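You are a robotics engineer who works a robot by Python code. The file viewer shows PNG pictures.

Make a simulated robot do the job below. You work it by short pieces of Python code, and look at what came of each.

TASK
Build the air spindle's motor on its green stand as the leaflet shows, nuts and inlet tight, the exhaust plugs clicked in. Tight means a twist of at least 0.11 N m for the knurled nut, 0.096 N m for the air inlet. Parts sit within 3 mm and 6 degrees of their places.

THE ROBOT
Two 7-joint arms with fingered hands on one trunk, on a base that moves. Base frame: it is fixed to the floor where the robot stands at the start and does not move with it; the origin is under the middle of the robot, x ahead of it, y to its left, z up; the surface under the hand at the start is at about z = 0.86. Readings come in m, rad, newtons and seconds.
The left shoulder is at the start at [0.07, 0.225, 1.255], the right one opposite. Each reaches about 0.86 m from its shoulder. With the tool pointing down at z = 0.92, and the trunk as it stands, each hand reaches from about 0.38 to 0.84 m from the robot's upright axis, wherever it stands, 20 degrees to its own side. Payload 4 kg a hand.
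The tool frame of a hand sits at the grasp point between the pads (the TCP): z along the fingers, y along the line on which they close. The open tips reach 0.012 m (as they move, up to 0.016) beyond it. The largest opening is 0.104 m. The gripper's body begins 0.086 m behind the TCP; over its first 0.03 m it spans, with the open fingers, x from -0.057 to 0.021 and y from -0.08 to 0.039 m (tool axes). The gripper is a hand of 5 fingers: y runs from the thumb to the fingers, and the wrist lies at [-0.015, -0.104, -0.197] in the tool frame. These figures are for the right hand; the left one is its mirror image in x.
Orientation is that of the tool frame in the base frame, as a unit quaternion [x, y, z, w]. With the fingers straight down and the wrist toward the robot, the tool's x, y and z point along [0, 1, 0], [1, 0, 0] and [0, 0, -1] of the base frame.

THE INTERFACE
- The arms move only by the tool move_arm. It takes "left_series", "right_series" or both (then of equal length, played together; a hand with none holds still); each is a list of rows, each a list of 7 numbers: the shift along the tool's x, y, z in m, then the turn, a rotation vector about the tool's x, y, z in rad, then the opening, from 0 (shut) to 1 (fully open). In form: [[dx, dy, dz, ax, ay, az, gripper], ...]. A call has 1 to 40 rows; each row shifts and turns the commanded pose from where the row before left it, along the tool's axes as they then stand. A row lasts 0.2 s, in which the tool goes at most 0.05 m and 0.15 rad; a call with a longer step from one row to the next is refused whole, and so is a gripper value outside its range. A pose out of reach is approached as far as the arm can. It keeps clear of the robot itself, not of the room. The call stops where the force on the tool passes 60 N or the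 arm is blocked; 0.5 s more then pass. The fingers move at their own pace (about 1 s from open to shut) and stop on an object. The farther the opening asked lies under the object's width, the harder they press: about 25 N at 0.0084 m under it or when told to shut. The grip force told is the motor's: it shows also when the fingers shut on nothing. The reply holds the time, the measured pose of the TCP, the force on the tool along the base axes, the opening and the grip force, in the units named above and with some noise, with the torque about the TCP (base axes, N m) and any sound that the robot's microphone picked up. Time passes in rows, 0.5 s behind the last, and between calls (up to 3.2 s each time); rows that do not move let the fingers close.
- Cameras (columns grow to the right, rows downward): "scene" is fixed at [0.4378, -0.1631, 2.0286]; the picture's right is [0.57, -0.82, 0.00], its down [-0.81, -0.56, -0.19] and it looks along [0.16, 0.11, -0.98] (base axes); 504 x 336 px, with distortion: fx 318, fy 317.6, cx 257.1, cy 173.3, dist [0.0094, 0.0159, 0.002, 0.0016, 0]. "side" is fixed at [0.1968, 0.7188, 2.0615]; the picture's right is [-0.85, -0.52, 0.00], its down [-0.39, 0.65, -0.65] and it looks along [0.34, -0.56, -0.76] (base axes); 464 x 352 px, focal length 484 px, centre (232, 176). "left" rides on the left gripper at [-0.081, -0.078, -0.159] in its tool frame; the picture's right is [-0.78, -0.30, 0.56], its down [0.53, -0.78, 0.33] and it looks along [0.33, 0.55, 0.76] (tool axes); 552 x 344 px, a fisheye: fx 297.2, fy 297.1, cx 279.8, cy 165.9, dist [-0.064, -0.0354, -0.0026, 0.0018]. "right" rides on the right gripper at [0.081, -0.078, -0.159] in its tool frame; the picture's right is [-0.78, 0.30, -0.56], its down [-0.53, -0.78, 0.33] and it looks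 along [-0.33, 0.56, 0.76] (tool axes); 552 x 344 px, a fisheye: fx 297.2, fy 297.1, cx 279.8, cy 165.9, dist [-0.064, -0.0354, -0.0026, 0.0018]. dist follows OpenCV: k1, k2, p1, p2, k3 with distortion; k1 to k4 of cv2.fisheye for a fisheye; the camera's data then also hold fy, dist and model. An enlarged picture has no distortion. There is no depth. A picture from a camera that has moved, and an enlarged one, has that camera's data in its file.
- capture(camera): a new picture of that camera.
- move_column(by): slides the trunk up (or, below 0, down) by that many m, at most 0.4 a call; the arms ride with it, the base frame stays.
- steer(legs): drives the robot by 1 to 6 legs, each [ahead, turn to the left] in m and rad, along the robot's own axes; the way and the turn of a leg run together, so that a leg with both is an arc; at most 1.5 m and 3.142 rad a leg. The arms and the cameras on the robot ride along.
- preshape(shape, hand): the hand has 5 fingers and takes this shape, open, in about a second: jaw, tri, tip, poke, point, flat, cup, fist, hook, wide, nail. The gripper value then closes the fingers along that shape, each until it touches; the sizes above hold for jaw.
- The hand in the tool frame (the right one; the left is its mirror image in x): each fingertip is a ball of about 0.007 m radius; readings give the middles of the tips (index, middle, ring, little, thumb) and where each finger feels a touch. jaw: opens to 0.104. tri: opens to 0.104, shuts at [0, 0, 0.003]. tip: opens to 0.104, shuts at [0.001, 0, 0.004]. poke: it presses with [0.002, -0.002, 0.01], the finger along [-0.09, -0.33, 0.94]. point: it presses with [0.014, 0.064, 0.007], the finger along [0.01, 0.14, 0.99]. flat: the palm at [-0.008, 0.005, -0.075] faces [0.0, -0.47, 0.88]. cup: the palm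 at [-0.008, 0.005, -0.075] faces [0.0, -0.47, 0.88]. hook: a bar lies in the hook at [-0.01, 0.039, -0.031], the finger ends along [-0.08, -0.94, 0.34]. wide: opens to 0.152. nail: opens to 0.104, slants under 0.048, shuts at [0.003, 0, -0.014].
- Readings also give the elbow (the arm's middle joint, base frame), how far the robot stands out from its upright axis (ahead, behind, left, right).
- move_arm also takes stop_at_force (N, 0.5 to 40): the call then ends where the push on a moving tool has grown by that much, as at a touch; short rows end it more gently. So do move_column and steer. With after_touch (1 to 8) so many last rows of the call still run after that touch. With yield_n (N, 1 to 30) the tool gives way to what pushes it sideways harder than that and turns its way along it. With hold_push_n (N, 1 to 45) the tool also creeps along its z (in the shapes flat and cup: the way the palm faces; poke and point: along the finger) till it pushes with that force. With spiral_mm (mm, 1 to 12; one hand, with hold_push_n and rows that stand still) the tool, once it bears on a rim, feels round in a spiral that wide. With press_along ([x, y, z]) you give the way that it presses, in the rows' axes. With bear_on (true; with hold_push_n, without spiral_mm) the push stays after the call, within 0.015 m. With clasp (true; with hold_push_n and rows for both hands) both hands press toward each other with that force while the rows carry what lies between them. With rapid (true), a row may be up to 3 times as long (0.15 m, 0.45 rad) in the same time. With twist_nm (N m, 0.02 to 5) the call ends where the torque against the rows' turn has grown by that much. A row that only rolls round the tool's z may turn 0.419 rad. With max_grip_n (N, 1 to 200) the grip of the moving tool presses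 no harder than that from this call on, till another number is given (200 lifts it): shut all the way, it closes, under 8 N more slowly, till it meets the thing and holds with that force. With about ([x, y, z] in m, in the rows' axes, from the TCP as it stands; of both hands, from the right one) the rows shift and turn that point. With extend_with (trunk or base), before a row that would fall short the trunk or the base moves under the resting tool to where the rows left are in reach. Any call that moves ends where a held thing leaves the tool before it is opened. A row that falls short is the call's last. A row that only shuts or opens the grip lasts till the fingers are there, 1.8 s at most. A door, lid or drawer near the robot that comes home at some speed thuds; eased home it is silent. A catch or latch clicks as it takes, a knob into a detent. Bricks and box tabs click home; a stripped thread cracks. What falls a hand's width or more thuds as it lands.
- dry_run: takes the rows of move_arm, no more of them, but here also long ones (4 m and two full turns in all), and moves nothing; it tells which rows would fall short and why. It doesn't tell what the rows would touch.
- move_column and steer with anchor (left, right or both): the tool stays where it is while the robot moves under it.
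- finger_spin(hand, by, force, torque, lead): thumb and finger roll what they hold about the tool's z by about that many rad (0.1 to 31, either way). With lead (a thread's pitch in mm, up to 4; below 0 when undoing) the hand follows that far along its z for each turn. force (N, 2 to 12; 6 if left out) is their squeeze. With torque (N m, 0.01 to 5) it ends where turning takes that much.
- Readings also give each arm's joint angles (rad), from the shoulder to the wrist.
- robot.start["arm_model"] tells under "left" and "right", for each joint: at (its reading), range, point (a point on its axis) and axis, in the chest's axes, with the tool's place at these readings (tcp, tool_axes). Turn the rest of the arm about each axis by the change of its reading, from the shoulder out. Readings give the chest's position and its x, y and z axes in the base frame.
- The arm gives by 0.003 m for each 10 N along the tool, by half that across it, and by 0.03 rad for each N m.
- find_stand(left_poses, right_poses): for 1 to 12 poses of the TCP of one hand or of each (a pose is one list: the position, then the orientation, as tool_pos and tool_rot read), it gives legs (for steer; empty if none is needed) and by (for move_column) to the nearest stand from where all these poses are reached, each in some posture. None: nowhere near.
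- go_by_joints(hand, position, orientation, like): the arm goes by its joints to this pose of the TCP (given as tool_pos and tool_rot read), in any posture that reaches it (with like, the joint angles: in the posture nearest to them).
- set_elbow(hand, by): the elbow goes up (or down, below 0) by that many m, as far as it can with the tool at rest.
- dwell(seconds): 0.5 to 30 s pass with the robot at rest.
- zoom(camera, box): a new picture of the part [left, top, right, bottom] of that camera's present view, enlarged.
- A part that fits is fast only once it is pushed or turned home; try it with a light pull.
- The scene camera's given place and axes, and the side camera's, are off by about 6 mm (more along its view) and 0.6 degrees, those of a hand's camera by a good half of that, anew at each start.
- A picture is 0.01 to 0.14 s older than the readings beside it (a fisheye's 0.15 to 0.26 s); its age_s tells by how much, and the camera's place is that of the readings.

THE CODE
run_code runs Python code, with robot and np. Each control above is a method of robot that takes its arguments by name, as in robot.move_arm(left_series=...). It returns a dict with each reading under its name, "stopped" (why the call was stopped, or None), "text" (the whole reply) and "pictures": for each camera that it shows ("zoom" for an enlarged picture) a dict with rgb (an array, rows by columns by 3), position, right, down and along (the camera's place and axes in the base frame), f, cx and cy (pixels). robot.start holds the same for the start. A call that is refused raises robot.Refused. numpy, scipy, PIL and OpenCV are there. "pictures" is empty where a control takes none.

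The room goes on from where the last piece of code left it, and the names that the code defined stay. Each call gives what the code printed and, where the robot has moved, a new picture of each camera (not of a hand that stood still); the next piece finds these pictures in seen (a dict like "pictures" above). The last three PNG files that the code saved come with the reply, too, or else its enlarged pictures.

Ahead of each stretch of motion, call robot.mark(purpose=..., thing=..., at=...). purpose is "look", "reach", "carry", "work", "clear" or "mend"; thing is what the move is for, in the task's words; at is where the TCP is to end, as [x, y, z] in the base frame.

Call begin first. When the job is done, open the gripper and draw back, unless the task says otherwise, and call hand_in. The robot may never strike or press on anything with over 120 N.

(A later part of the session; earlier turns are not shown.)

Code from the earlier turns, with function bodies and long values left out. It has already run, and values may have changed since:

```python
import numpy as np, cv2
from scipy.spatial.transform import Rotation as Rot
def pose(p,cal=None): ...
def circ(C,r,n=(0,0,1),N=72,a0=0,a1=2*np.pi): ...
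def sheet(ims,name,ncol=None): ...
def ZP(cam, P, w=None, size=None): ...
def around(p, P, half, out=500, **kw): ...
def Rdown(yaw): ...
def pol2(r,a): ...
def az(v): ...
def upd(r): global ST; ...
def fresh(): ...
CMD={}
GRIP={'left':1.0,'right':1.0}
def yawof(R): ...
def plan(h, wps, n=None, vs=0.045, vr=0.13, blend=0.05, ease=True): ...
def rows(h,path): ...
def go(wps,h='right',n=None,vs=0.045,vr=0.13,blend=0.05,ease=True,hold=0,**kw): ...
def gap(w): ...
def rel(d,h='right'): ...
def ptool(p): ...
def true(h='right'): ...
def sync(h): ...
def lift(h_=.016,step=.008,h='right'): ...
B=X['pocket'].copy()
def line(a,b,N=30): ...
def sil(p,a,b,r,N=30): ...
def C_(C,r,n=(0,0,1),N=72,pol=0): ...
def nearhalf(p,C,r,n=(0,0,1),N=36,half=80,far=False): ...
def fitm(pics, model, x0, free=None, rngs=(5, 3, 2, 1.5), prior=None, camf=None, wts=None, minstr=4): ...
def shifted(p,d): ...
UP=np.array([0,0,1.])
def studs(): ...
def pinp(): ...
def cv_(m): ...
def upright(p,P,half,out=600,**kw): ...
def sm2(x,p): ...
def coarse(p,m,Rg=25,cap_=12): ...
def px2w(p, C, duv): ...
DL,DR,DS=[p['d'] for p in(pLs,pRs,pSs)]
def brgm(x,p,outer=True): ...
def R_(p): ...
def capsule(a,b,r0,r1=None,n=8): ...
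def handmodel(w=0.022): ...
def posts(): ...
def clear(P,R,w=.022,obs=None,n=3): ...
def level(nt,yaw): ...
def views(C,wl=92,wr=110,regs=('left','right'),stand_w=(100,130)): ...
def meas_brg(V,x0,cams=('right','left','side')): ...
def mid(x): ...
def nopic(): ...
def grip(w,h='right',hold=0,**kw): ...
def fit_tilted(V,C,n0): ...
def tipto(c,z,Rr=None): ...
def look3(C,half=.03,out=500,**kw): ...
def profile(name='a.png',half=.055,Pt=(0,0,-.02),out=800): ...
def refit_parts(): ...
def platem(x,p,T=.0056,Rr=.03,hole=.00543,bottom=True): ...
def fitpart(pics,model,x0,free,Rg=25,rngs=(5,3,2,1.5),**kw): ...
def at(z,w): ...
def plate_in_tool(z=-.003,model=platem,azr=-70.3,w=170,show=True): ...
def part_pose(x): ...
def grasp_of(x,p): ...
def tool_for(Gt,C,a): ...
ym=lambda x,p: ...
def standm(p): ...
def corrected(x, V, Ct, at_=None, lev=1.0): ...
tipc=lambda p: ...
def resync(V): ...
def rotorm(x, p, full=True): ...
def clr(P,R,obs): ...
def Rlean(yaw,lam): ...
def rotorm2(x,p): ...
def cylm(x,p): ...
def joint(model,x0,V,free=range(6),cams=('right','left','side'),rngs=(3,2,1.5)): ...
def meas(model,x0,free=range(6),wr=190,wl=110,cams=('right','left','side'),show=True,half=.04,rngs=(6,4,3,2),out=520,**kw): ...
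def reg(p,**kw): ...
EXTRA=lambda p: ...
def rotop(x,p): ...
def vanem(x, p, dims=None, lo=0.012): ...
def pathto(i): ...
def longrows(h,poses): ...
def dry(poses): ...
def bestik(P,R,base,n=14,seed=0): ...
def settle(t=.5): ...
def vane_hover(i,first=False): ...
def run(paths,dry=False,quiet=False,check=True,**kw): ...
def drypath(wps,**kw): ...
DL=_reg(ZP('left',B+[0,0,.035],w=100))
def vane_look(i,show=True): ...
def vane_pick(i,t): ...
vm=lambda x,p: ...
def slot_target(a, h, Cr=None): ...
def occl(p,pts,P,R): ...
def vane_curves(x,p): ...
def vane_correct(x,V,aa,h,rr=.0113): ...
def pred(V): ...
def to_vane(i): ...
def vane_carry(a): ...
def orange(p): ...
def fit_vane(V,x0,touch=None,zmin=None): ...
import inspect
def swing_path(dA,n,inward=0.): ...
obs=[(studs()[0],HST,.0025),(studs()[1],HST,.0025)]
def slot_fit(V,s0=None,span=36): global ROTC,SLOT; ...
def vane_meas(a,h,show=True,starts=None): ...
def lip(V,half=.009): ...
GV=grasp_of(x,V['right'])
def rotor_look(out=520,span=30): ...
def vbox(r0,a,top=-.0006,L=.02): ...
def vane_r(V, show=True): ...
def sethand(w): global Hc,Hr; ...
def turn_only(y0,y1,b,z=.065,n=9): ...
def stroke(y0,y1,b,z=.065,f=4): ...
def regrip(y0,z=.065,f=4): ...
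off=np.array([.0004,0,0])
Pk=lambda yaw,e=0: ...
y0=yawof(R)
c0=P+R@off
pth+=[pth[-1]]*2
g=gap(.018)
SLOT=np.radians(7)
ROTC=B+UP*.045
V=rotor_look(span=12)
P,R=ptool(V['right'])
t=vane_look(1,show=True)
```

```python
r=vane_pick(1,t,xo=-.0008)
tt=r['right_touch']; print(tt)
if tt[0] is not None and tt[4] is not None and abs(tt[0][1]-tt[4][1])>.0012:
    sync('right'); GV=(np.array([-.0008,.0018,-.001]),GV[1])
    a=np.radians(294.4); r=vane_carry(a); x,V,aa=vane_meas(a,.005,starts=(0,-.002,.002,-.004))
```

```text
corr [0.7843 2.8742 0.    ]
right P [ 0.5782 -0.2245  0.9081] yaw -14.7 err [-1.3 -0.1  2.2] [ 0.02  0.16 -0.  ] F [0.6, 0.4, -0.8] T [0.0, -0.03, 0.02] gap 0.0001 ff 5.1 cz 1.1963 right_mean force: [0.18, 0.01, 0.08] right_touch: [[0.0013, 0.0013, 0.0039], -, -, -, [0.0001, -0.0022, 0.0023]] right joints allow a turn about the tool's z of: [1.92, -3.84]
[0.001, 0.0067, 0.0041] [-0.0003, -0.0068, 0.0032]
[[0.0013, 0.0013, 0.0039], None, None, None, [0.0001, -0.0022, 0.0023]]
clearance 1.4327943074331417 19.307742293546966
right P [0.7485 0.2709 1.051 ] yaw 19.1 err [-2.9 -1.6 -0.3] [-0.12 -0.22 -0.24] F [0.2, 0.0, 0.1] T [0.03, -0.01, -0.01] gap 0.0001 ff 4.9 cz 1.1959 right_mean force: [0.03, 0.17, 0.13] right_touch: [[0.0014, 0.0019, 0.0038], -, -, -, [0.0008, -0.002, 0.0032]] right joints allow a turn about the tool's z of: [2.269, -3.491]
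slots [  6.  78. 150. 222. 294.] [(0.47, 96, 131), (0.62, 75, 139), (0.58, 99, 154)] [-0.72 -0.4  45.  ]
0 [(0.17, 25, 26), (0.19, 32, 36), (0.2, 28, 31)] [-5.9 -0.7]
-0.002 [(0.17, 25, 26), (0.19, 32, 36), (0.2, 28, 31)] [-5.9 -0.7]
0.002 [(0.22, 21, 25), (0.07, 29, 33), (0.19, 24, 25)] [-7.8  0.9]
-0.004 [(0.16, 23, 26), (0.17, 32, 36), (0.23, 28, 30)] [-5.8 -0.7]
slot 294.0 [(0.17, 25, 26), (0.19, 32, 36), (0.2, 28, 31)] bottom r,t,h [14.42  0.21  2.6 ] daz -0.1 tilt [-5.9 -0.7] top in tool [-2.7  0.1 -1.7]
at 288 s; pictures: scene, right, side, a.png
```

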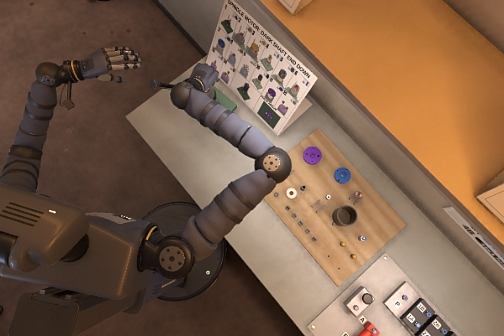

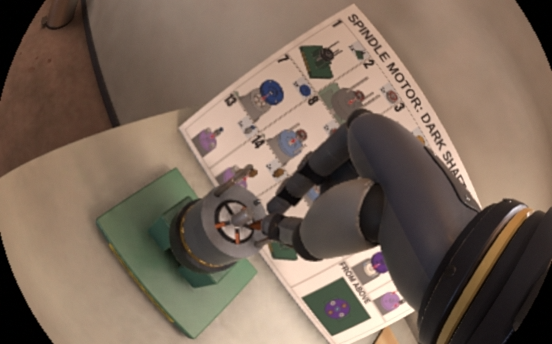

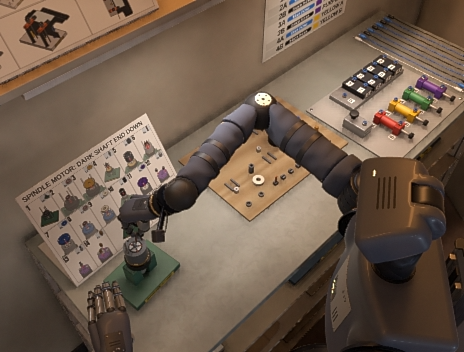

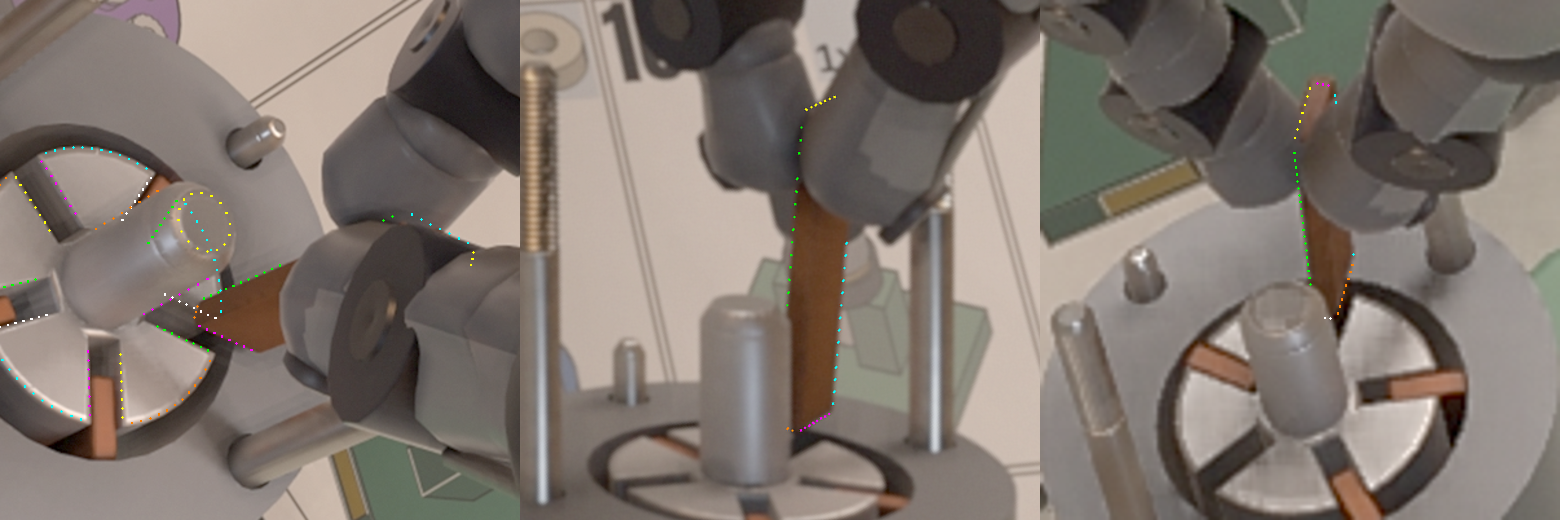

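```python
resync(V); GV=grasp_of(x,V['right'])
Pc,Rc=vane_correct(x,V,aa,.0022,rr=.0114); print((Pc-CMD['right'][0])*1e3,np.degrees(Rot.from_matrix(Rc@CMD['right'][1].T).as_rotvec()),clr(Pc-UP*.01,Rc,obs)*1e3)
r=go([(Pc,Rc)],n=4,hold=3); x,V,aa=vane_meas(aa,.002,starts=(0,.0015)); lip(V)
```

```text
[ 2.3232  3.1263 -0.1492] [-0.7219  5.8451  0.165 ] 3.2204156069299916
right P [0.7523 0.2745 1.0525] yaw 19.5 err [ 0.3 -0.4  3.5] [0.29 0.01 0.23] F [0.2, -0.1, 0.5] T [0.01, -0.01, 0.01] gap 0.0001 ff 5.1 cz 1.1959 right_mean force: [-0.13, 0.17, 0.0] right_touch: [[0.001, 0.0025, 0.0041], -, -, -, [0.001, -0.0008, 0.0026]] right joints allow a turn about the tool's z of: [2.269, -2.618]
slots [  6.4  78.4 150.4 222.4 294.4] [(0.46, 69, 110), (0.55, 82, 135), (0.21, 138, 149)] [-0.42 -0.59 45.  ]
0 [(0.15, 16, 18), (0.11, 29, 29), (0.3, 27, 32)] [ 0.6 -0.5]
0.0015 [(0.19, 16, 18), (0.11, 28, 28), (0.27, 27, 32)] [ 0.6 -0.6]
slot 294.4 [(0.15, 16, 18), (0.11, 29, 29), (0.3, 27, 32)] bottom r,t,h [11.86  0.61  2.97] daz -0.0 tilt [ 0.6 -0.5] top in tool [-3.3  0.4 -1.2]
at 290 s; pictures: scene, right, side, a.png, b.png
```

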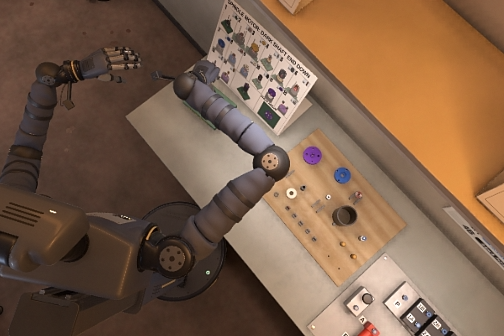

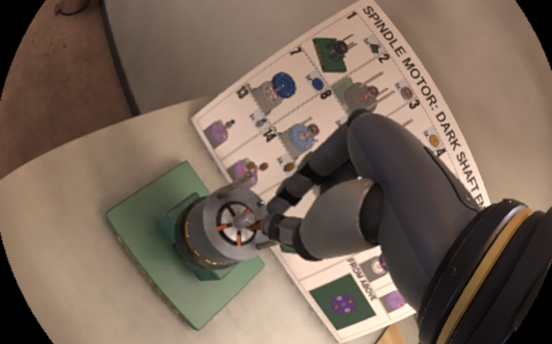

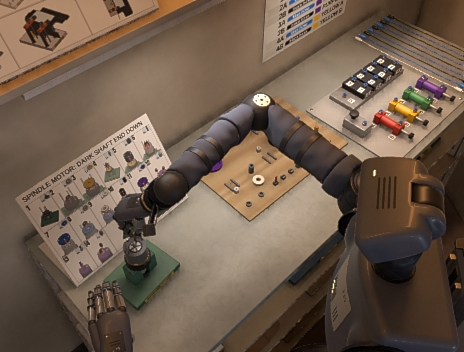

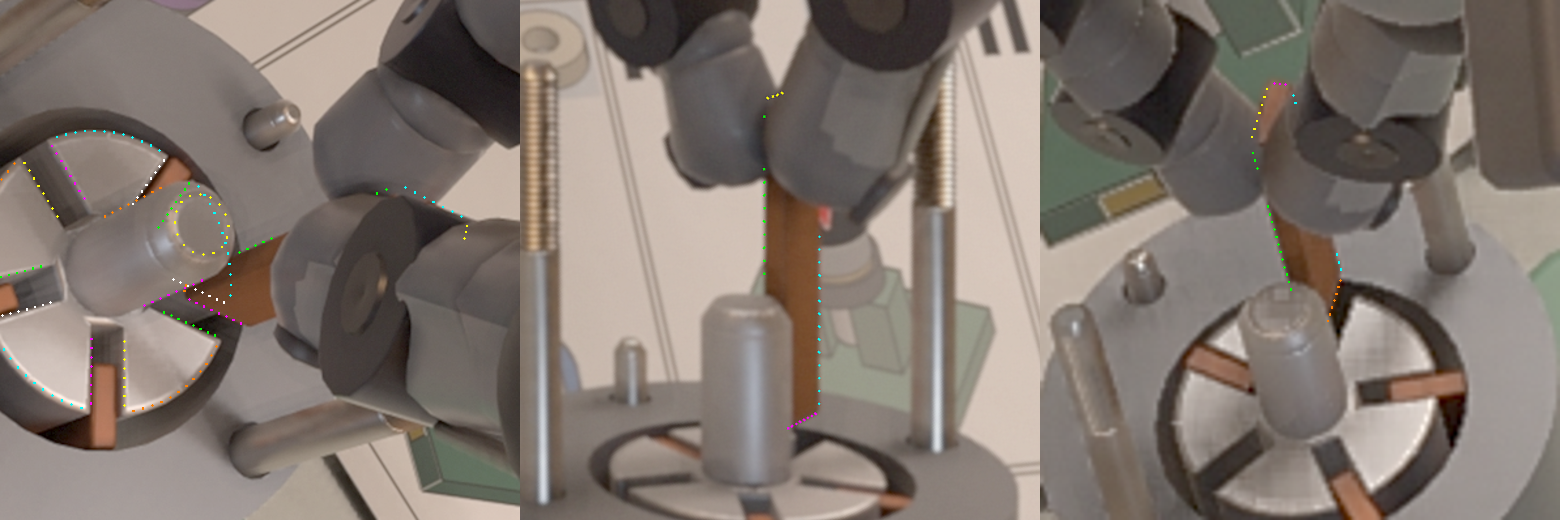

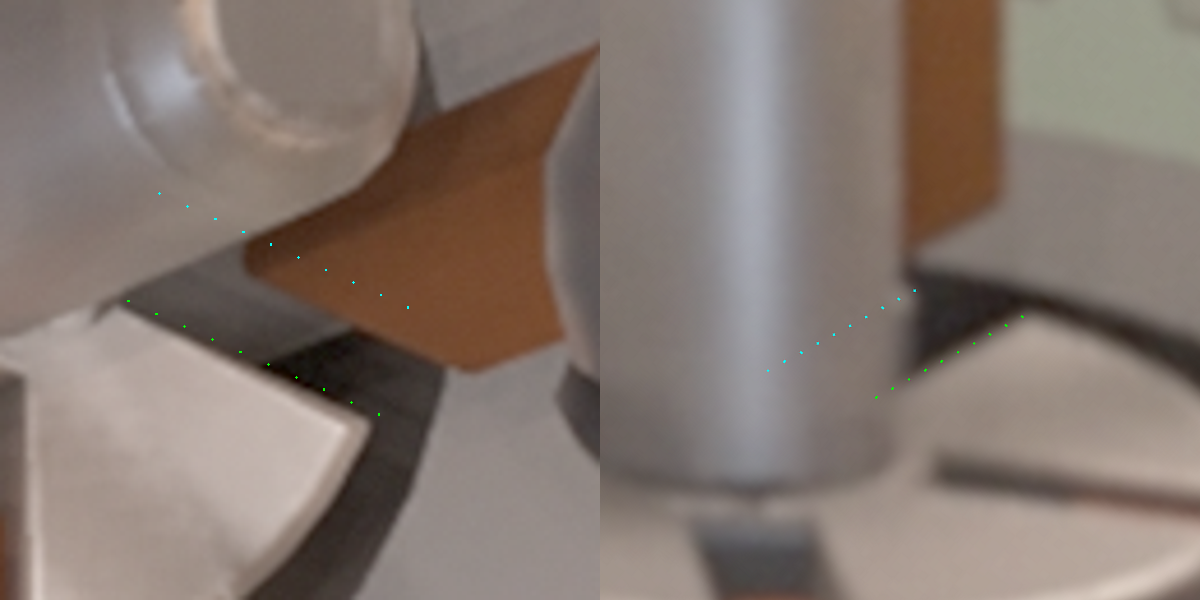

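```python
resync(V); GV=grasp_of(x,V['right'])
r=go([(rel(-pol2(.0005,aa+np.pi/2)-pol2(.0004,aa)-UP*.0015),None)],n=2,hold=3); x,V,aa=vane_meas(aa,.002,starts=(0,)); lip(V)
```

```text
right P [0.7525 0.2739 1.0518] yaw 19.4 err [ 0.2 -0.9  3. ] [ 0.19 -0.03 -0.12] F [0.2, 0.9, -0.4] T [0.0, 0.0, 0.04] gap 0.0001 ff 5.2 cz 1.1959 right_mean force: [-0.13, 0.12, -0.05] right_touch: [[0.0011, 0.0017, 0.0035], -, -, -, [0.0014, -0.0012, 0.003]] right joints allow a turn about the tool's z of: [2.269, -2.618]
slots [  6.2  78.2 150.2 222.2 294.2] [(0.49, 79, 113), (0.67, 71, 137), (0.29, 136, 154)] [-0.53 -0.52 45.  ]
0 [(0.17, 15, 22), (0.15, 29, 29), (0.15, 23, 24)] [-0.3  0.6]
slot 294.2 [(0.17, 15, 22), (0.15, 29, 29), (0.15, 23, 24)] bottom r,t,h [12.35 -0.09  1.91] daz 0.7 tilt [-0.3  0.6] top in tool [-2.5  0.1 -1.2]
at 291 s; pictures: scene, side, a.png, b.png
```

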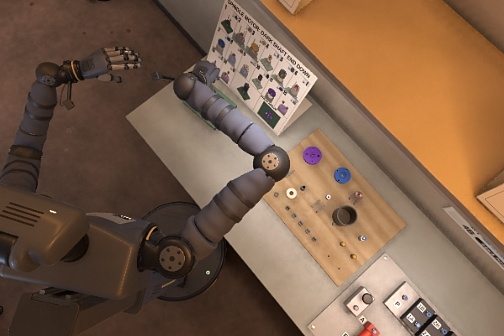

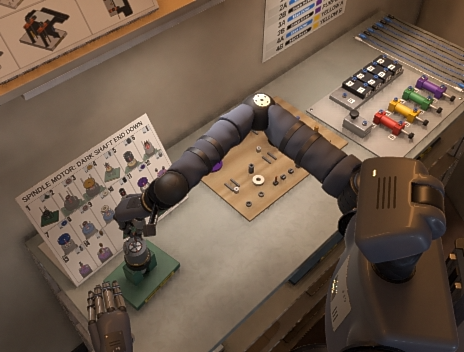

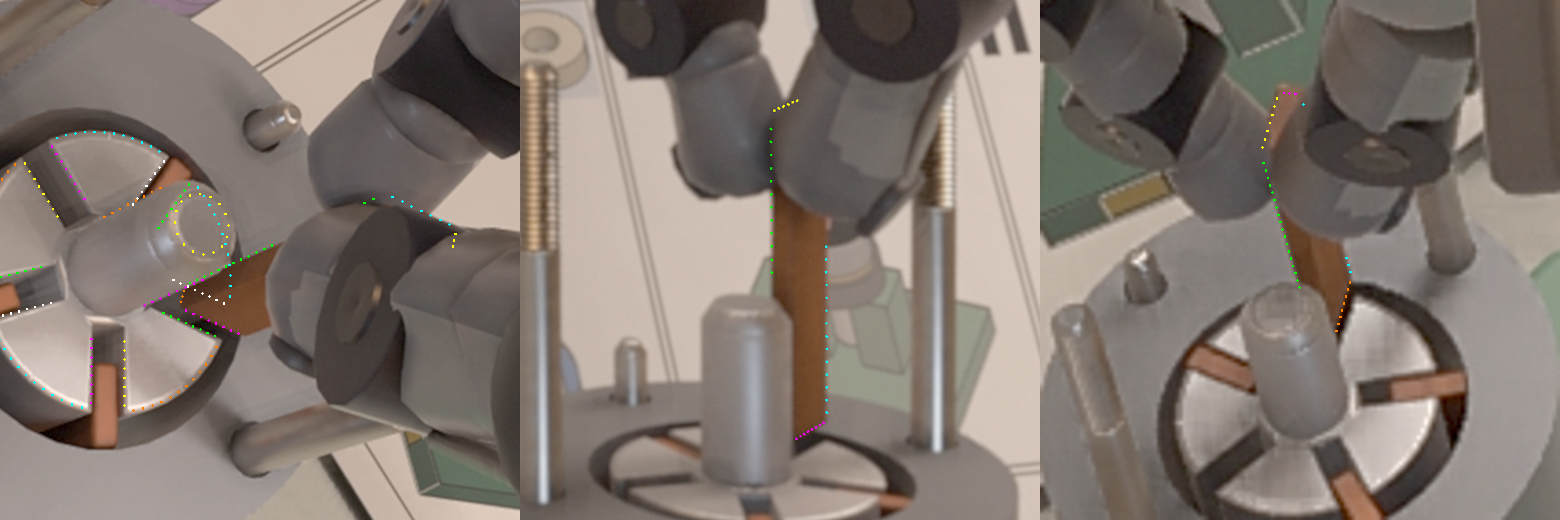

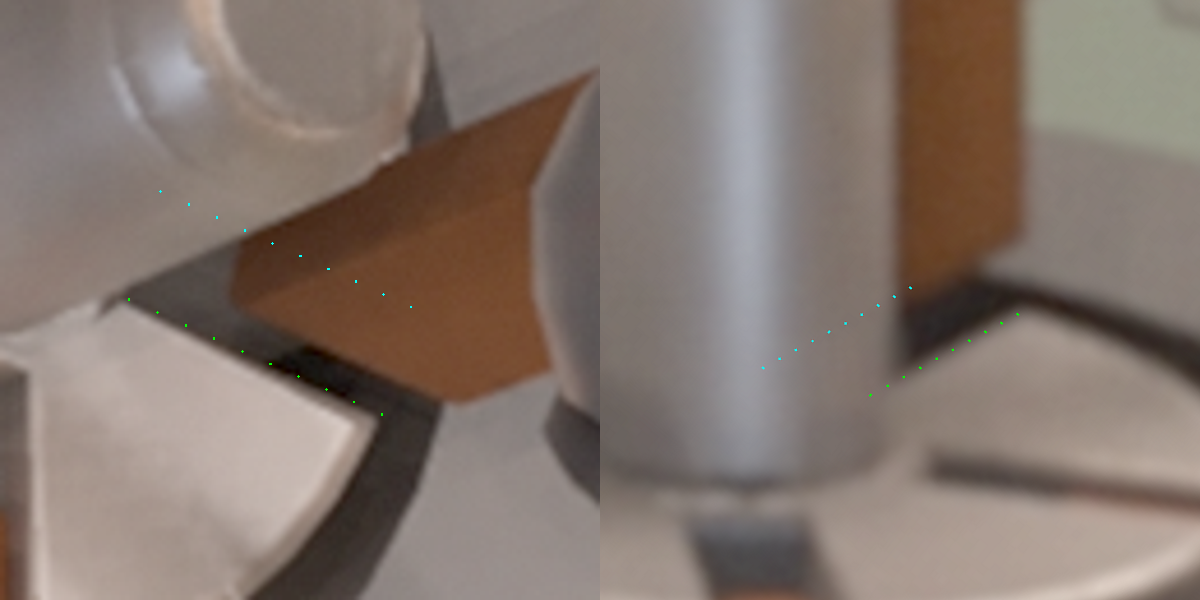

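```python
resync(V); GV=grasp_of(x,V['right']); Pk,Rk=CMD['right']; d_=-pol2(.0011,aa)
r=go([(Pk+d_-UP*.0005,Rk),(Pk+d_-UP*.0105,Rk)],vs=.0018,blend=.0002,ease=False,stop_at_force=2.5,hold=2)
print(r['stopped'])
V=views(B+UP*.055,wr=92,wl=92); P,R=ptool(V['right']); slot_fit(V,span=6)
d=P+R@GV[0]-ROTC; print(d*1e3,np.hypot(*d[:2])*1e3,np.degrees(az(d)))
C=B+UP*.055+pol2(.008,aa)
sheet([around(V['right'],C,.024,520,gam=.6),upright(V['left'],C,.026,520,gam=.55),around(V['side'],C,.026,520,gam=.55)],'a.png')
```

```text
right P [0.7516 0.2762 1.0392] yaw 19.4 err [-0.3  1.1  0.5] [ 0.12  0.01 -0.11] F [0.6, -0.1, 1.3] T [0.01, -0.03, 0.0] gap 0.0001 ff 5.1 cz 1.1959 right_mean force: [0.24, -0.21, 0.18] right_touch: [[0.0009, 0.0009, 0.0039], -, -, -, [0.0001, -0.0008, 0.0039]] right joints allow a turn about the tool's z of: [2.269, -2.618]
None
slots [  6.1  78.1 150.1 222.1 294.1] [(0.45, 76, 103), (0.58, 77, 127), (0.23, 139, 153)] [-0.48 -0.51 45.  ]
[ 4.3803 -8.3839 29.4396] 9.459183307140274 -62.41443613025204
at 293 s; pictures: scene, right, side, a.png
```

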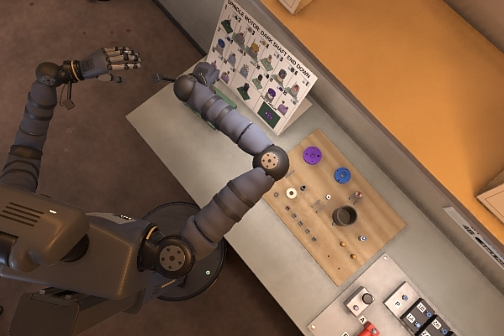

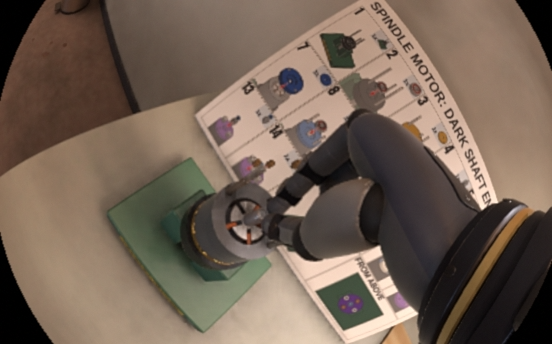

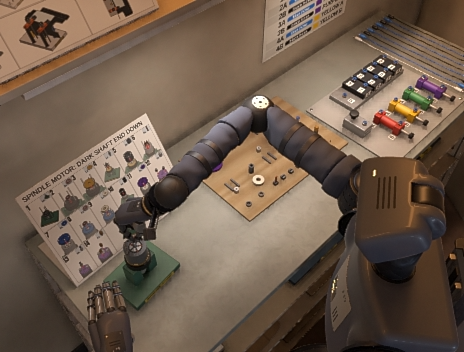

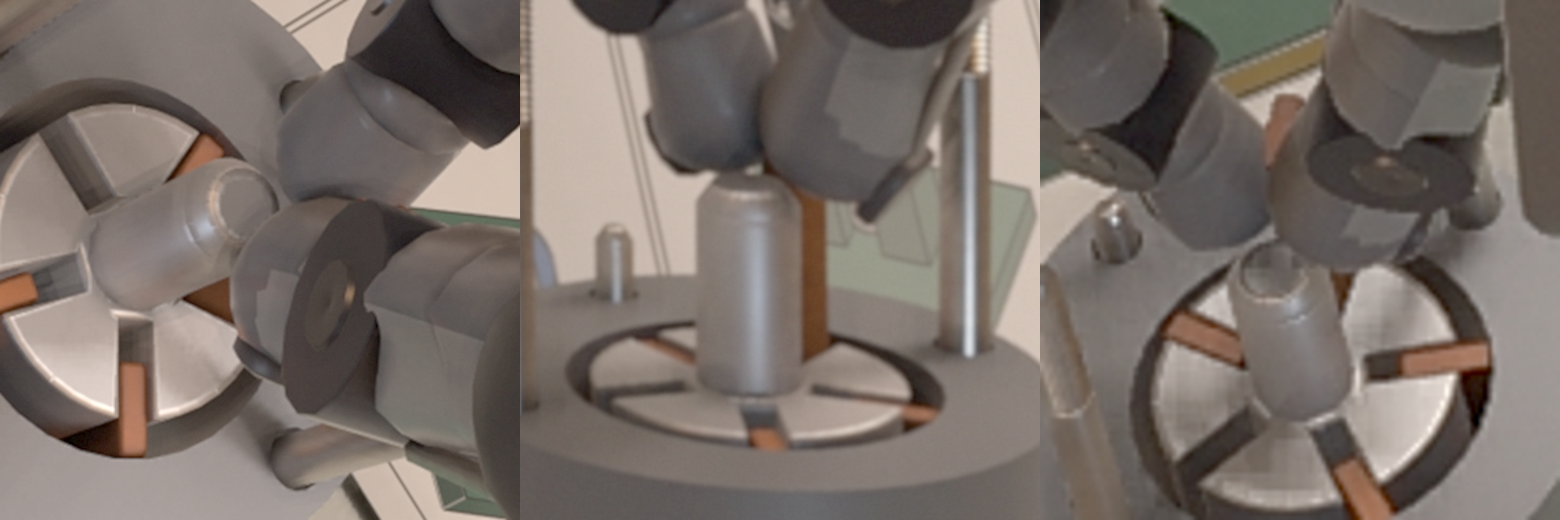

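```python
resync(V); robot.mark(purpose='clear',thing='vane',at=list(B+UP*.12))
P,R=CMD['right']; g=gap(.009)
r=run({'right':[(P,R,g)]*3+[(P+UP*z,R,g) for z in (.006,.018,.034,.046,.046,.046)]},stop_at_force=4)
V=rotor_look(span=6); vane_r(V)
```

```text
right P [0.7516 0.276  1.0863] yaw 19.4 err [-0.4 -0.6  2.1] [ 0.11  0.01 -0.06] F [0.1, -0.1, -0.4] T [-0.01, -0.01, -0.03] gap 0.0051 ff 0.1 cz 1.1964 right_mean force: [0.41, -0.19, -0.24] right joints allow a turn about the tool's z of: [2.094, -2.443]
slots [  6.4  78.4 150.4 222.4 294.4] [(0.51, 103, 144), (0.65, 77, 131), (0.33, 128, 154)] [-0.51 -0.49 45.  ]
{6: [('right', np.float64(11.5), np.float64(17.0)), ('side', np.float64(7.4), np.float64(17.6))], 78: [('right', np.float64(15.2), np.float64(16.5)), ('side', np.float64(7.1), np.float64(17.2))], 150: [('right', np.float64(10.2), np.float64(19.0)), ('side', np.float64(8.8), np.float64(17.7))], 222: [('right', np.float64(9.2), np.float64(18.2)), ('side', np.float64(6.3), np.float64(18.0))], 294: [('right', np.float64(7.2), np.float64(16.1)), ('side', np.float64(10.4), np.float64(17.7))]}
at 297 s; pictures: scene, right, side, a.png
```

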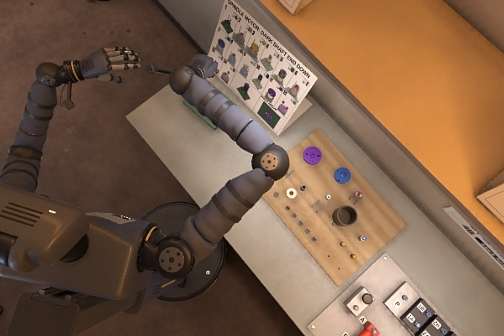

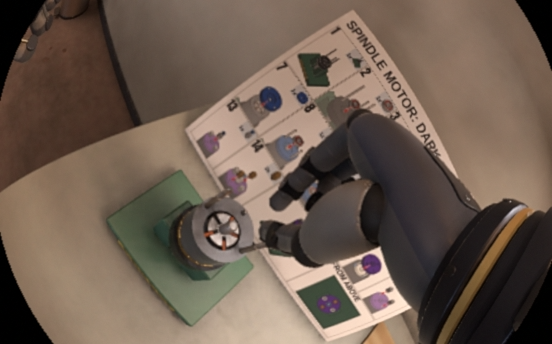

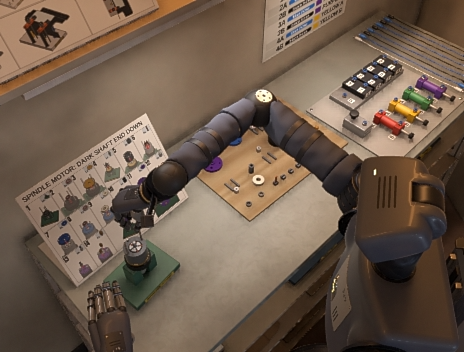

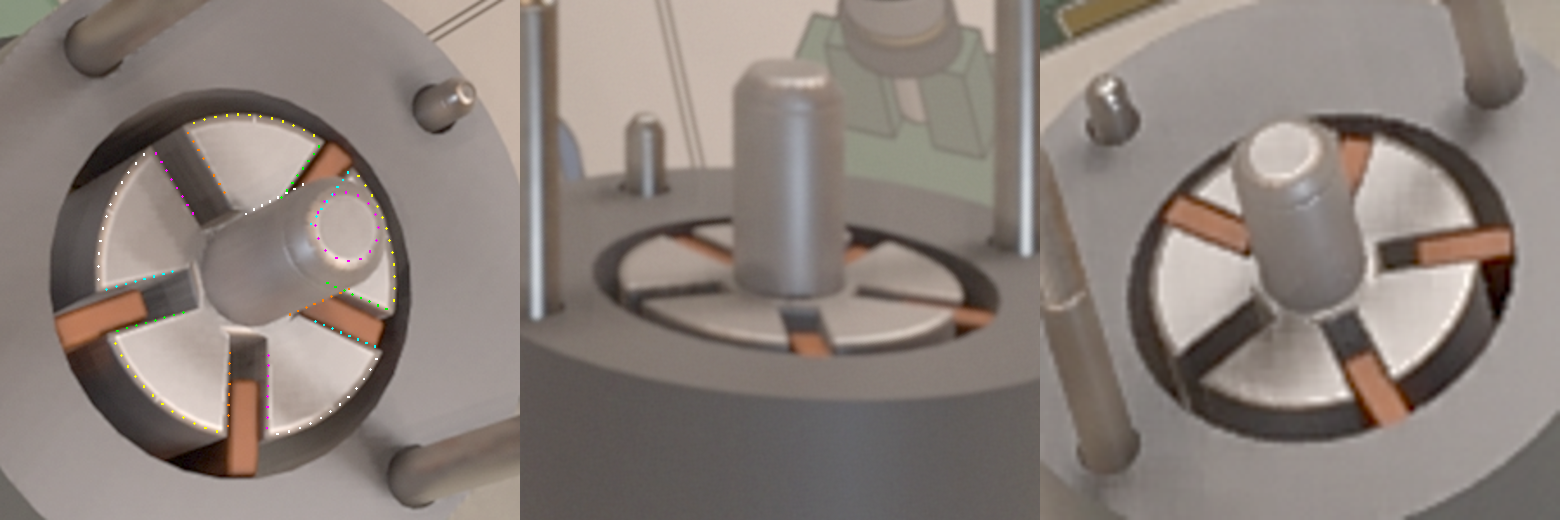

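```python
P,R=ptool(V['right']); CMD['right']=(P,R)
Rg=Rdown(54); Pg=B+UP*.039-Rg@np.array([0,.0008,0])
robot.mark(purpose='mend',thing='cylinder (raise it to push two vanes back into their slots)',at=list(Pg))
print(drypath([(Pg+UP*.075,Rg,gap(.078)),(Pg,Rg,gap(.078))]))
upd(robot.preshape(shape='tri',hand='right')); GRIP['right']=1.0
r=go([(Pg+UP*.076,Rg,gap(.078))],n=6,hold=2)
V=views(B+UP*.06,wr=150,wl=130); P,R=ptool(V['right']); print('stand in tool',R.T@(B+UP*.0456-P)*1e3, r['right_fingertips'])
C=B+UP*.085; sheet([around(V['right'],C-UP*.03,.05,520,gam=.6),upright(V['left'],C,.05,520,gam=.55),around(V['side'],C,.05,520,gam=.55)],'a.png')
```

```text
(8, 'every row is in reach')
right P [0.75   0.2819 1.0834] yaw 54.0 err [ 1.5 -0.6  3.5] [ 0.11  0.33 -0.  ] F [0.9, -0.6, 0.6] T [0.02, 0.01, 0.02] gap 0.0772 ff 0.2 cz 1.198 right_mean force: [-0.03, -0.26, 0.25] right joints allow a turn about the tool's z of: [2.618, -1.745]
stand in tool [ 0.6846  0.0097 69.7825] [[0.0093, 0.044, 0.0031], [-0.0091, 0.0447, 0.004], [-0.0247, -0.0073, -0.0573], [-0.0356, -0.0081, -0.0635], [0.0003, -0.0433, 0.0032]]
at 300 s; pictures: scene, right, side, a.png
```

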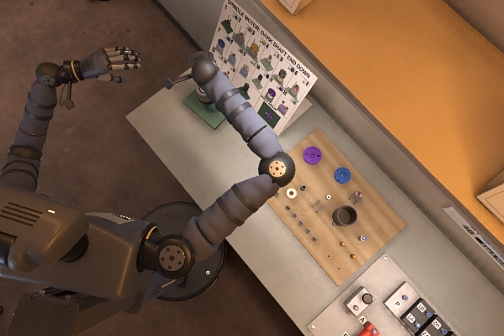

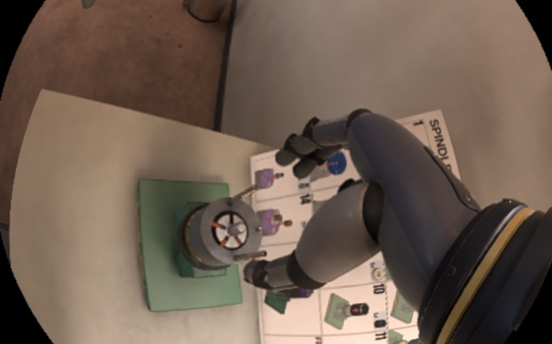

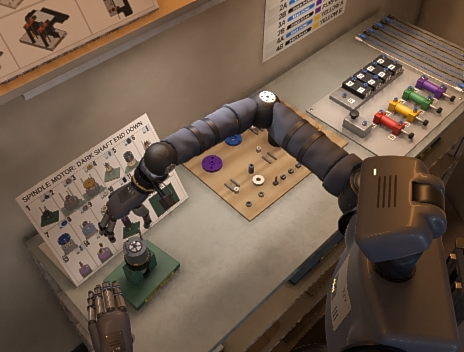

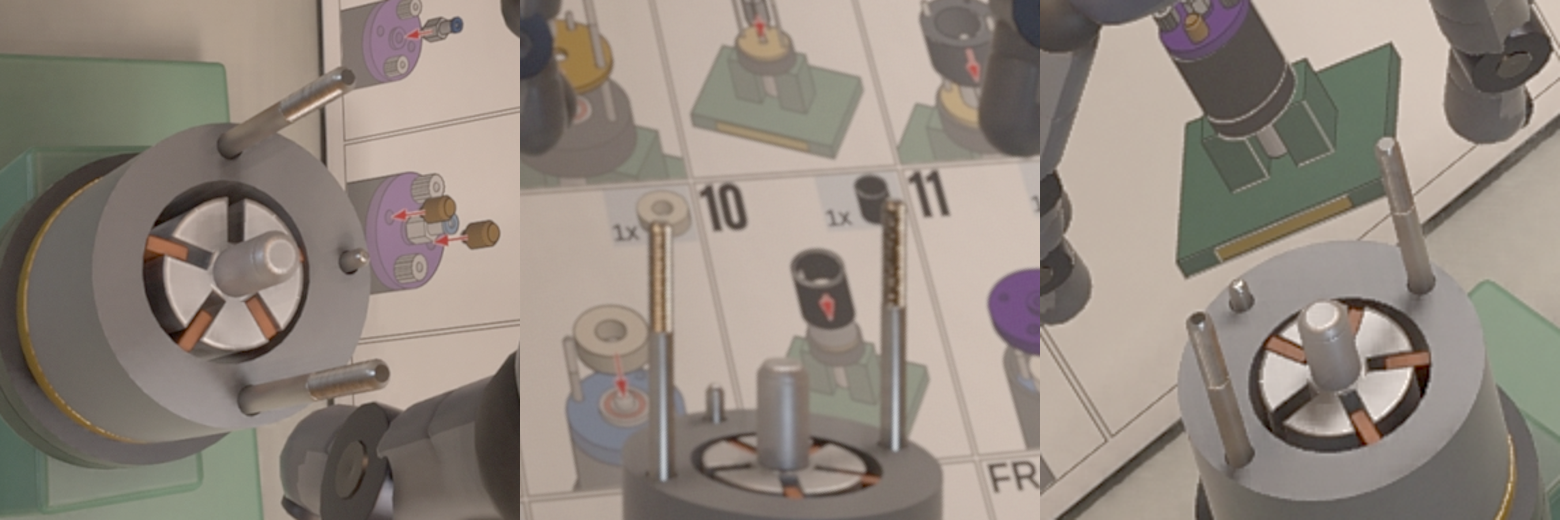

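```python
resync(V); Rg=Rdown(54); Pg=B+UP*.039-Rg@np.array([0,.0008,0])
r=go([(Pg,Rg)],hold=1,stop_at_force=5)
if not r['stopped']:
    r=grip(0,max_grip_n=22,hold=2)
    V=views(B+UP*.04,wr=150,wl=130); P,R=ptool(V['right']); print('cyl top in tool',R.T@(B+UP*.0456-P)*1e3); resync(V)
    P,R=CMD['right']
    r=run({'right':[(P+UP*z,R,0.) for z in list(np.linspace(.002,.032,8))+[.032,.032]]},stop_at_force=15)
V=views(B+UP*.035,wr=150,wl=130)
C=B+UP*.04; sheet([around(V['right'],C,.05,520,gam=.6),upright(V['left'],C,.05,520,gam=.55),around(V['side'],C,.05,520,gam=.55)],'a.png')
```

```text
right P [0.7496 0.2822 1.0064] yaw 54.0 err [ 1.1 -0.3  2.5] [-0.    0.36 -0.  ] F [1.0, -0.3, 1.1] T [-0.04, -0.02, -0.02] gap 0.0805 ff 0.2 cz 1.1948 right joints allow a turn about the tool's z of: [2.967, -1.92]
right P [0.7492 0.2824 1.0059] yaw 54.0 err [ 0.7 -0.1  2. ] [-0.    0.36 -0.  ] F [-1.3, 1.2, -0.4] T [-0.04, -0.01, 0.02] gap 0.0487 ff 22.1 cz 1.1948 right_mean force: [-0.08, 0.43, 0.06] right_touch: [[0.0077, 0.0289, 0.0048], [-0.0073, 0.0291, 0.0039], -, -, [0.0, -0.0297, 0.0027]] right joints allow a turn about the tool's z of: [2.967, -1.92]
cyl top in tool [-0.2187 -0.0108 -7.3351]
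right P [0.7498 0.2836 1.0394] yaw 54.0 err [1.  0.3 4.2] [-0.02  0.18 -0.06] F [-0.9, 3.3, -5.6] T [0.02, -0.04, 0.01] gap 0.0452 ff 21.8 cz 1.195 right_mean force: [-0.82, 2.59, -5.92] right_touch: [[0.0075, 0.0278, 0.0039], [-0.0085, 0.0288, 0.0038], -, -, [0.0008, -0.0282, 0.0028]] right joints allow a turn about the tool's z of: [2.793, -1.92]
at 309 s; pictures: scene, right, side, a.png
```

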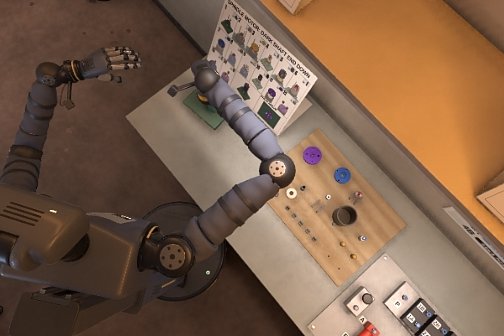

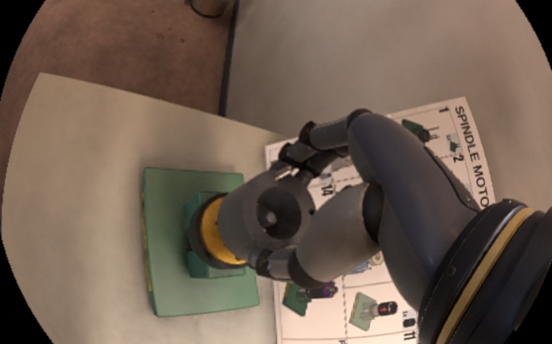

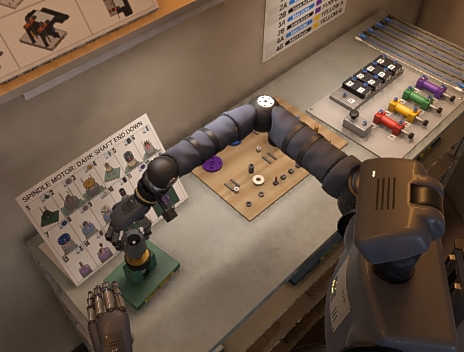

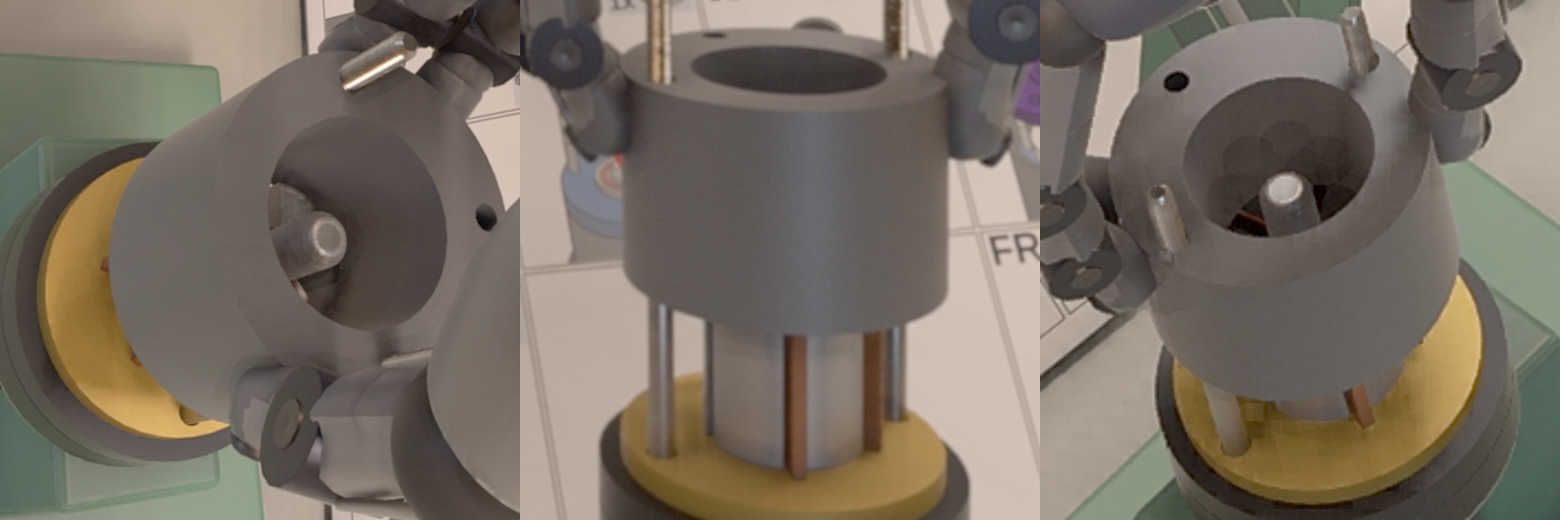

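```python
Pl,Rl=ptool(V['left']); print(Pl,CMD['left'][0],true('left')[0],np.degrees(Rot.from_matrix(Rl@CMD['left'][1].T).as_rotvec()))
TIPL=np.array([-.0142,.0623,-.0006]); fdir=np.array([-.01,.14,.99])
def Rpush(azd,slant=32):
    f=Rl@fdir; Q=Rot.from_rotvec([0,0,np.radians(azd)-az(f)]).as_matrix(); R=Q@Rl; f=R@fdir
    s0=np.degrees(np.arcsin(-f[2]/np.linalg.norm(f))); ax=pol2(1,np.radians(azd+90)); return Rot.from_rotvec(ax*np.radians(slant-s0)).as_matrix()@R
def lpose(r_,a_,z_,azd): R=Rpush(azd); return (B+pol2(r_,np.radians(a_))+UP*z_-R@TIPL,R)
keepL=CMD['left']; CMD['left']=(Pl,Rl)
wl=[lpose(.075,150,.045,-30),lpose(.040,150,.017,-30),lpose(.022,150,.0155,-30),lpose(.040,175,.017,-15),lpose(.036,215,.016,2),lpose(.022,222,.0155,2)]
pth=plan('left',wl); print(len(pth)); print(robot.dry_run(left_series=rows('left',pth))['text'][:400])
CMD['left']=keepL
for P_,R_x in wl: print(np.round(P_,3),np.round(P_+R_x@[.015,-.104,-.197],3),np.round(P_+R_x@[-.081,-.078,-.159],3))
print('right cam',pose(V['right'])[0])
```

```text
[0.6327 0.4671 1.101 ] [0.6279 0.467  1.1034] [0.6292 0.4698 1.1033] [-0.02    0.0141  0.1172]
12
every row is in reach
left fingertips at the last pose, as now bent (base frame): [[0.728, 0.277, 0.979], [0.73, 0.294, 0.98], [0.727, 0.31, 0.985], [0.711, 0.325, 0.996], [0.652, 0.289, 0.891]]
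[0.66  0.357 0.963] [0.481 0.482 1.011] [0.47  0.377 1.   ]
[0.69  0.339 0.935] [0.512 0.464 0.983] [0.5   0.359 0.972]
[0.706 0.33  0.934] [0.527 0.455 0.982] [0.515 0.35  0.97 ]
[0.676 0.315 0.935] [0.472 0.39  0.983] [0.487 0.285 0.972]
[0.68  0.28  0.934] [0.462 0.292 0.982] [0.508 0.196 0.971]
[0.693 0.286 0.934] [0.475 0.298 0.982] [0.521 0.202 0.97 ]
right cam [0.6331 0.264  1.1987]
at 309 s; pictures: scene, side
```

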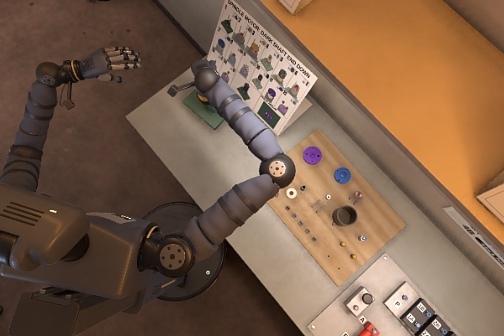

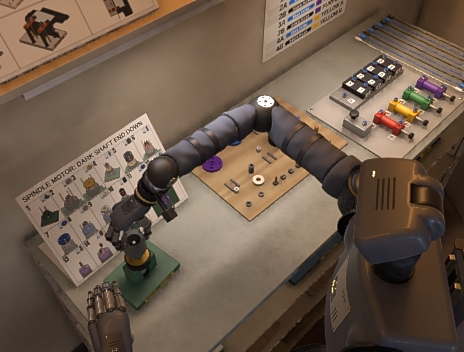

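```python
robot.mark(purpose='mend',thing='vane (push it back into its slot)',at=list(wl[2][0]))
r=upd(robot.preshape(shape='point',hand='left')); GRIP['left']=1.0; print(r['left_fingertips'])
CMD['left']=(Pl,Rl)
pth=plan('left',wl[:2]); r=run({'left':pth+[pth[-1]]*2},stop_at_force=6) if False else run({'left':pth+[pth[-1]]*2})
def lview(C,half=.04):
    fresh(); pl=ZP('left',C,w=110); pr=ZP('right',C,w=130); ps=shifted(ZP('side',C),DS)
    return {'left':shifted(pl,DL),'right':pr,'side':ps}
W=lview(B+UP*.02); Pq,Rq=ptool(W['left']); ball=Pq+Rq@TIPL; print((ball-B)*1e3, r['left_fingertips'])
C=B+UP*.02+pol2(.015,np.radians(170)); cvs=[circ(B+UP*.0051,.03),circ(B+UP*.0051,.0148)]
sheet([around(W['right'],C,.045,520,gam=.6,pts=[ball]),upright(W['left'],C,.045,520,gam=.55,curves=cvs+[ball+circ([0,0,0],.007,ball-pose(W['left'])[0],24)]),around(W['side'],C,.045,520,gam=.55,pts=[ball],curves=cvs)],'a.png')
```

```text
[[-0.0138, 0.0647, -0.0005], [0.01, -0.0083, -0.0524], [0.0243, -0.0101, -0.0605], [0.0367, -0.01, -0.0614], [-0.0191, 0.0314, -0.0272]]
left P [0.6866 0.3397 0.9374] yaw -37.3 err [-3.5  0.4  2.3] [ 0.05  0.12 -0.23] F [0.9, -0.2, 0.1] T [0.0, 0.03, -0.02] gap 0.0 ff 0.0 cz 1.195 left_mean force: [0.28, -0.41, -0.2] left joints allow a turn about the tool's z of: [5.236, -0.524]
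[-34.6436  19.4399  15.1316] [[-0.0139, 0.0631, 0.0007], [0.0097, -0.0074, -0.0572], [0.0251, -0.0101, -0.0619], [0.0368, -0.0103, -0.0674], [-0.0178, 0.0312, -0.0276]]
at 313 s; pictures: scene, left, side, a.png
```

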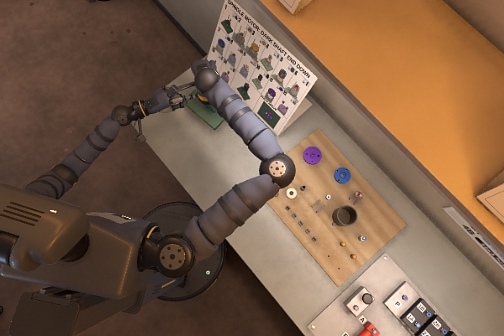

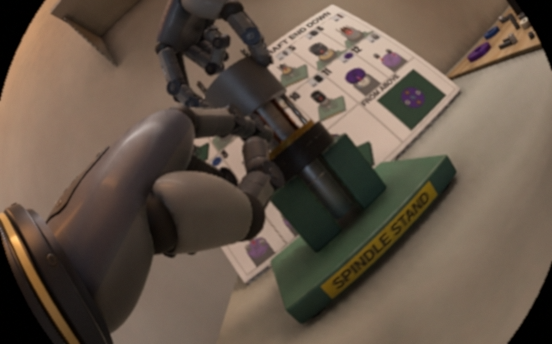

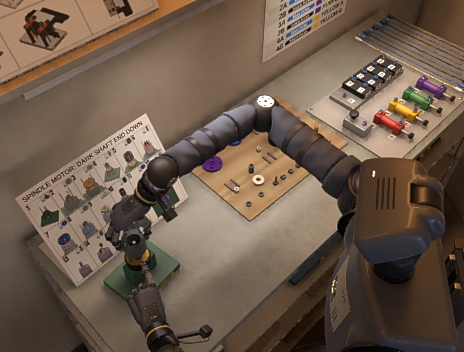

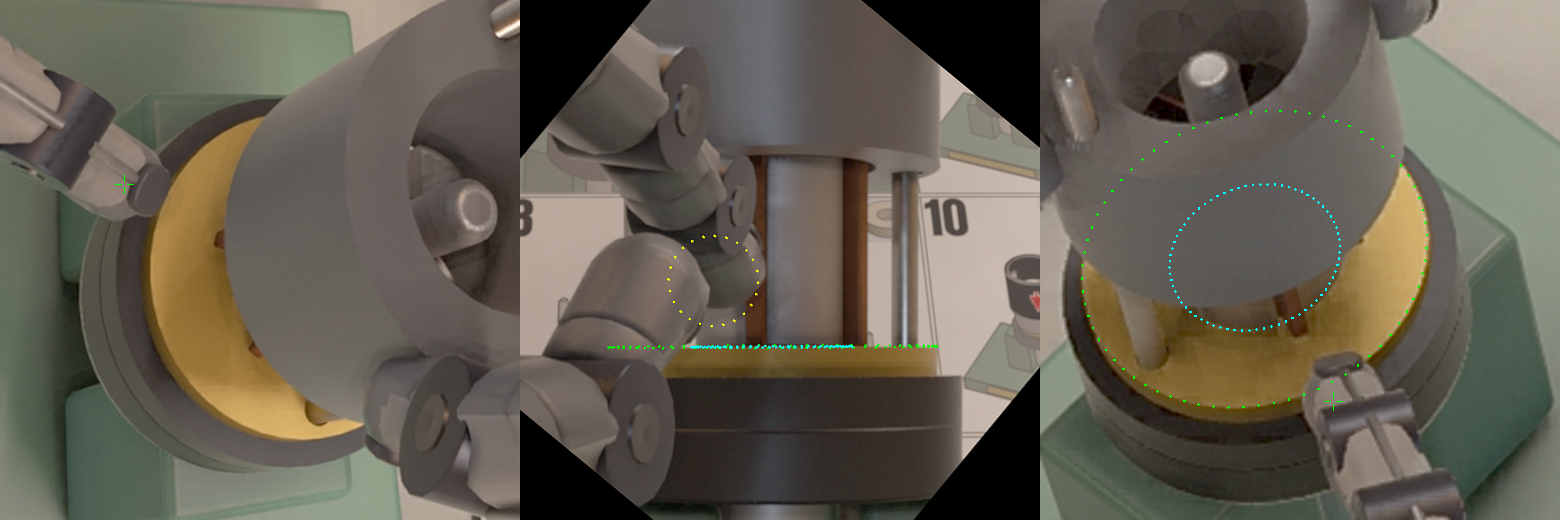

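```python
Pl0,Rl0=CMD['left']; a_=np.radians(150.4)
tgt=lambda r_: Pl0+(B+pol2(r_,a_)+UP*.0135)-ball
pth=[(tgt(r_),Rl0,1.0) for r_ in (.036,.032,.029,.027,.0255,.024,.023,.022,.0213,.0213,.0213)]
r=run({'left':pth},stop_at_force=2)
W=lview(B+UP*.02); Pq,Rq=ptool(W['left']); ball2=Pq+Rq@TIPL; print((ball2-B)*1e3,r['left_touch'] if 'left_touch' in r else None,r['right_tool_pos'],r['right_finger_gap'])
sheet([around(W['right'],C,.04,520,gam=.6,pts=[ball2]),upright(W['left'],C,.035,520,gam=.55),around(W['side'],C,.04,520,gam=.55,pts=[ball2])],'a.png')
```

```text
left P [0.7002 0.3293 0.9376] yaw -37.3 err [-6.1 -1.1  4.1] [-0.    0.21 -0.27] F [-0.5, 0.5, -0.1] T [-0.03, -0.01, 0.04] gap 0.0 ff 0.2 cz 1.195 left_mean force: [0.14, 0.04, -0.03] left joints allow a turn about the tool's z of: [5.236, -0.524]
[-19.7225  10.9771  16.4277] None [0.7497, 0.2836, 1.0395] 0.0449
at 316 s; pictures: scene, left, side, a.png
```

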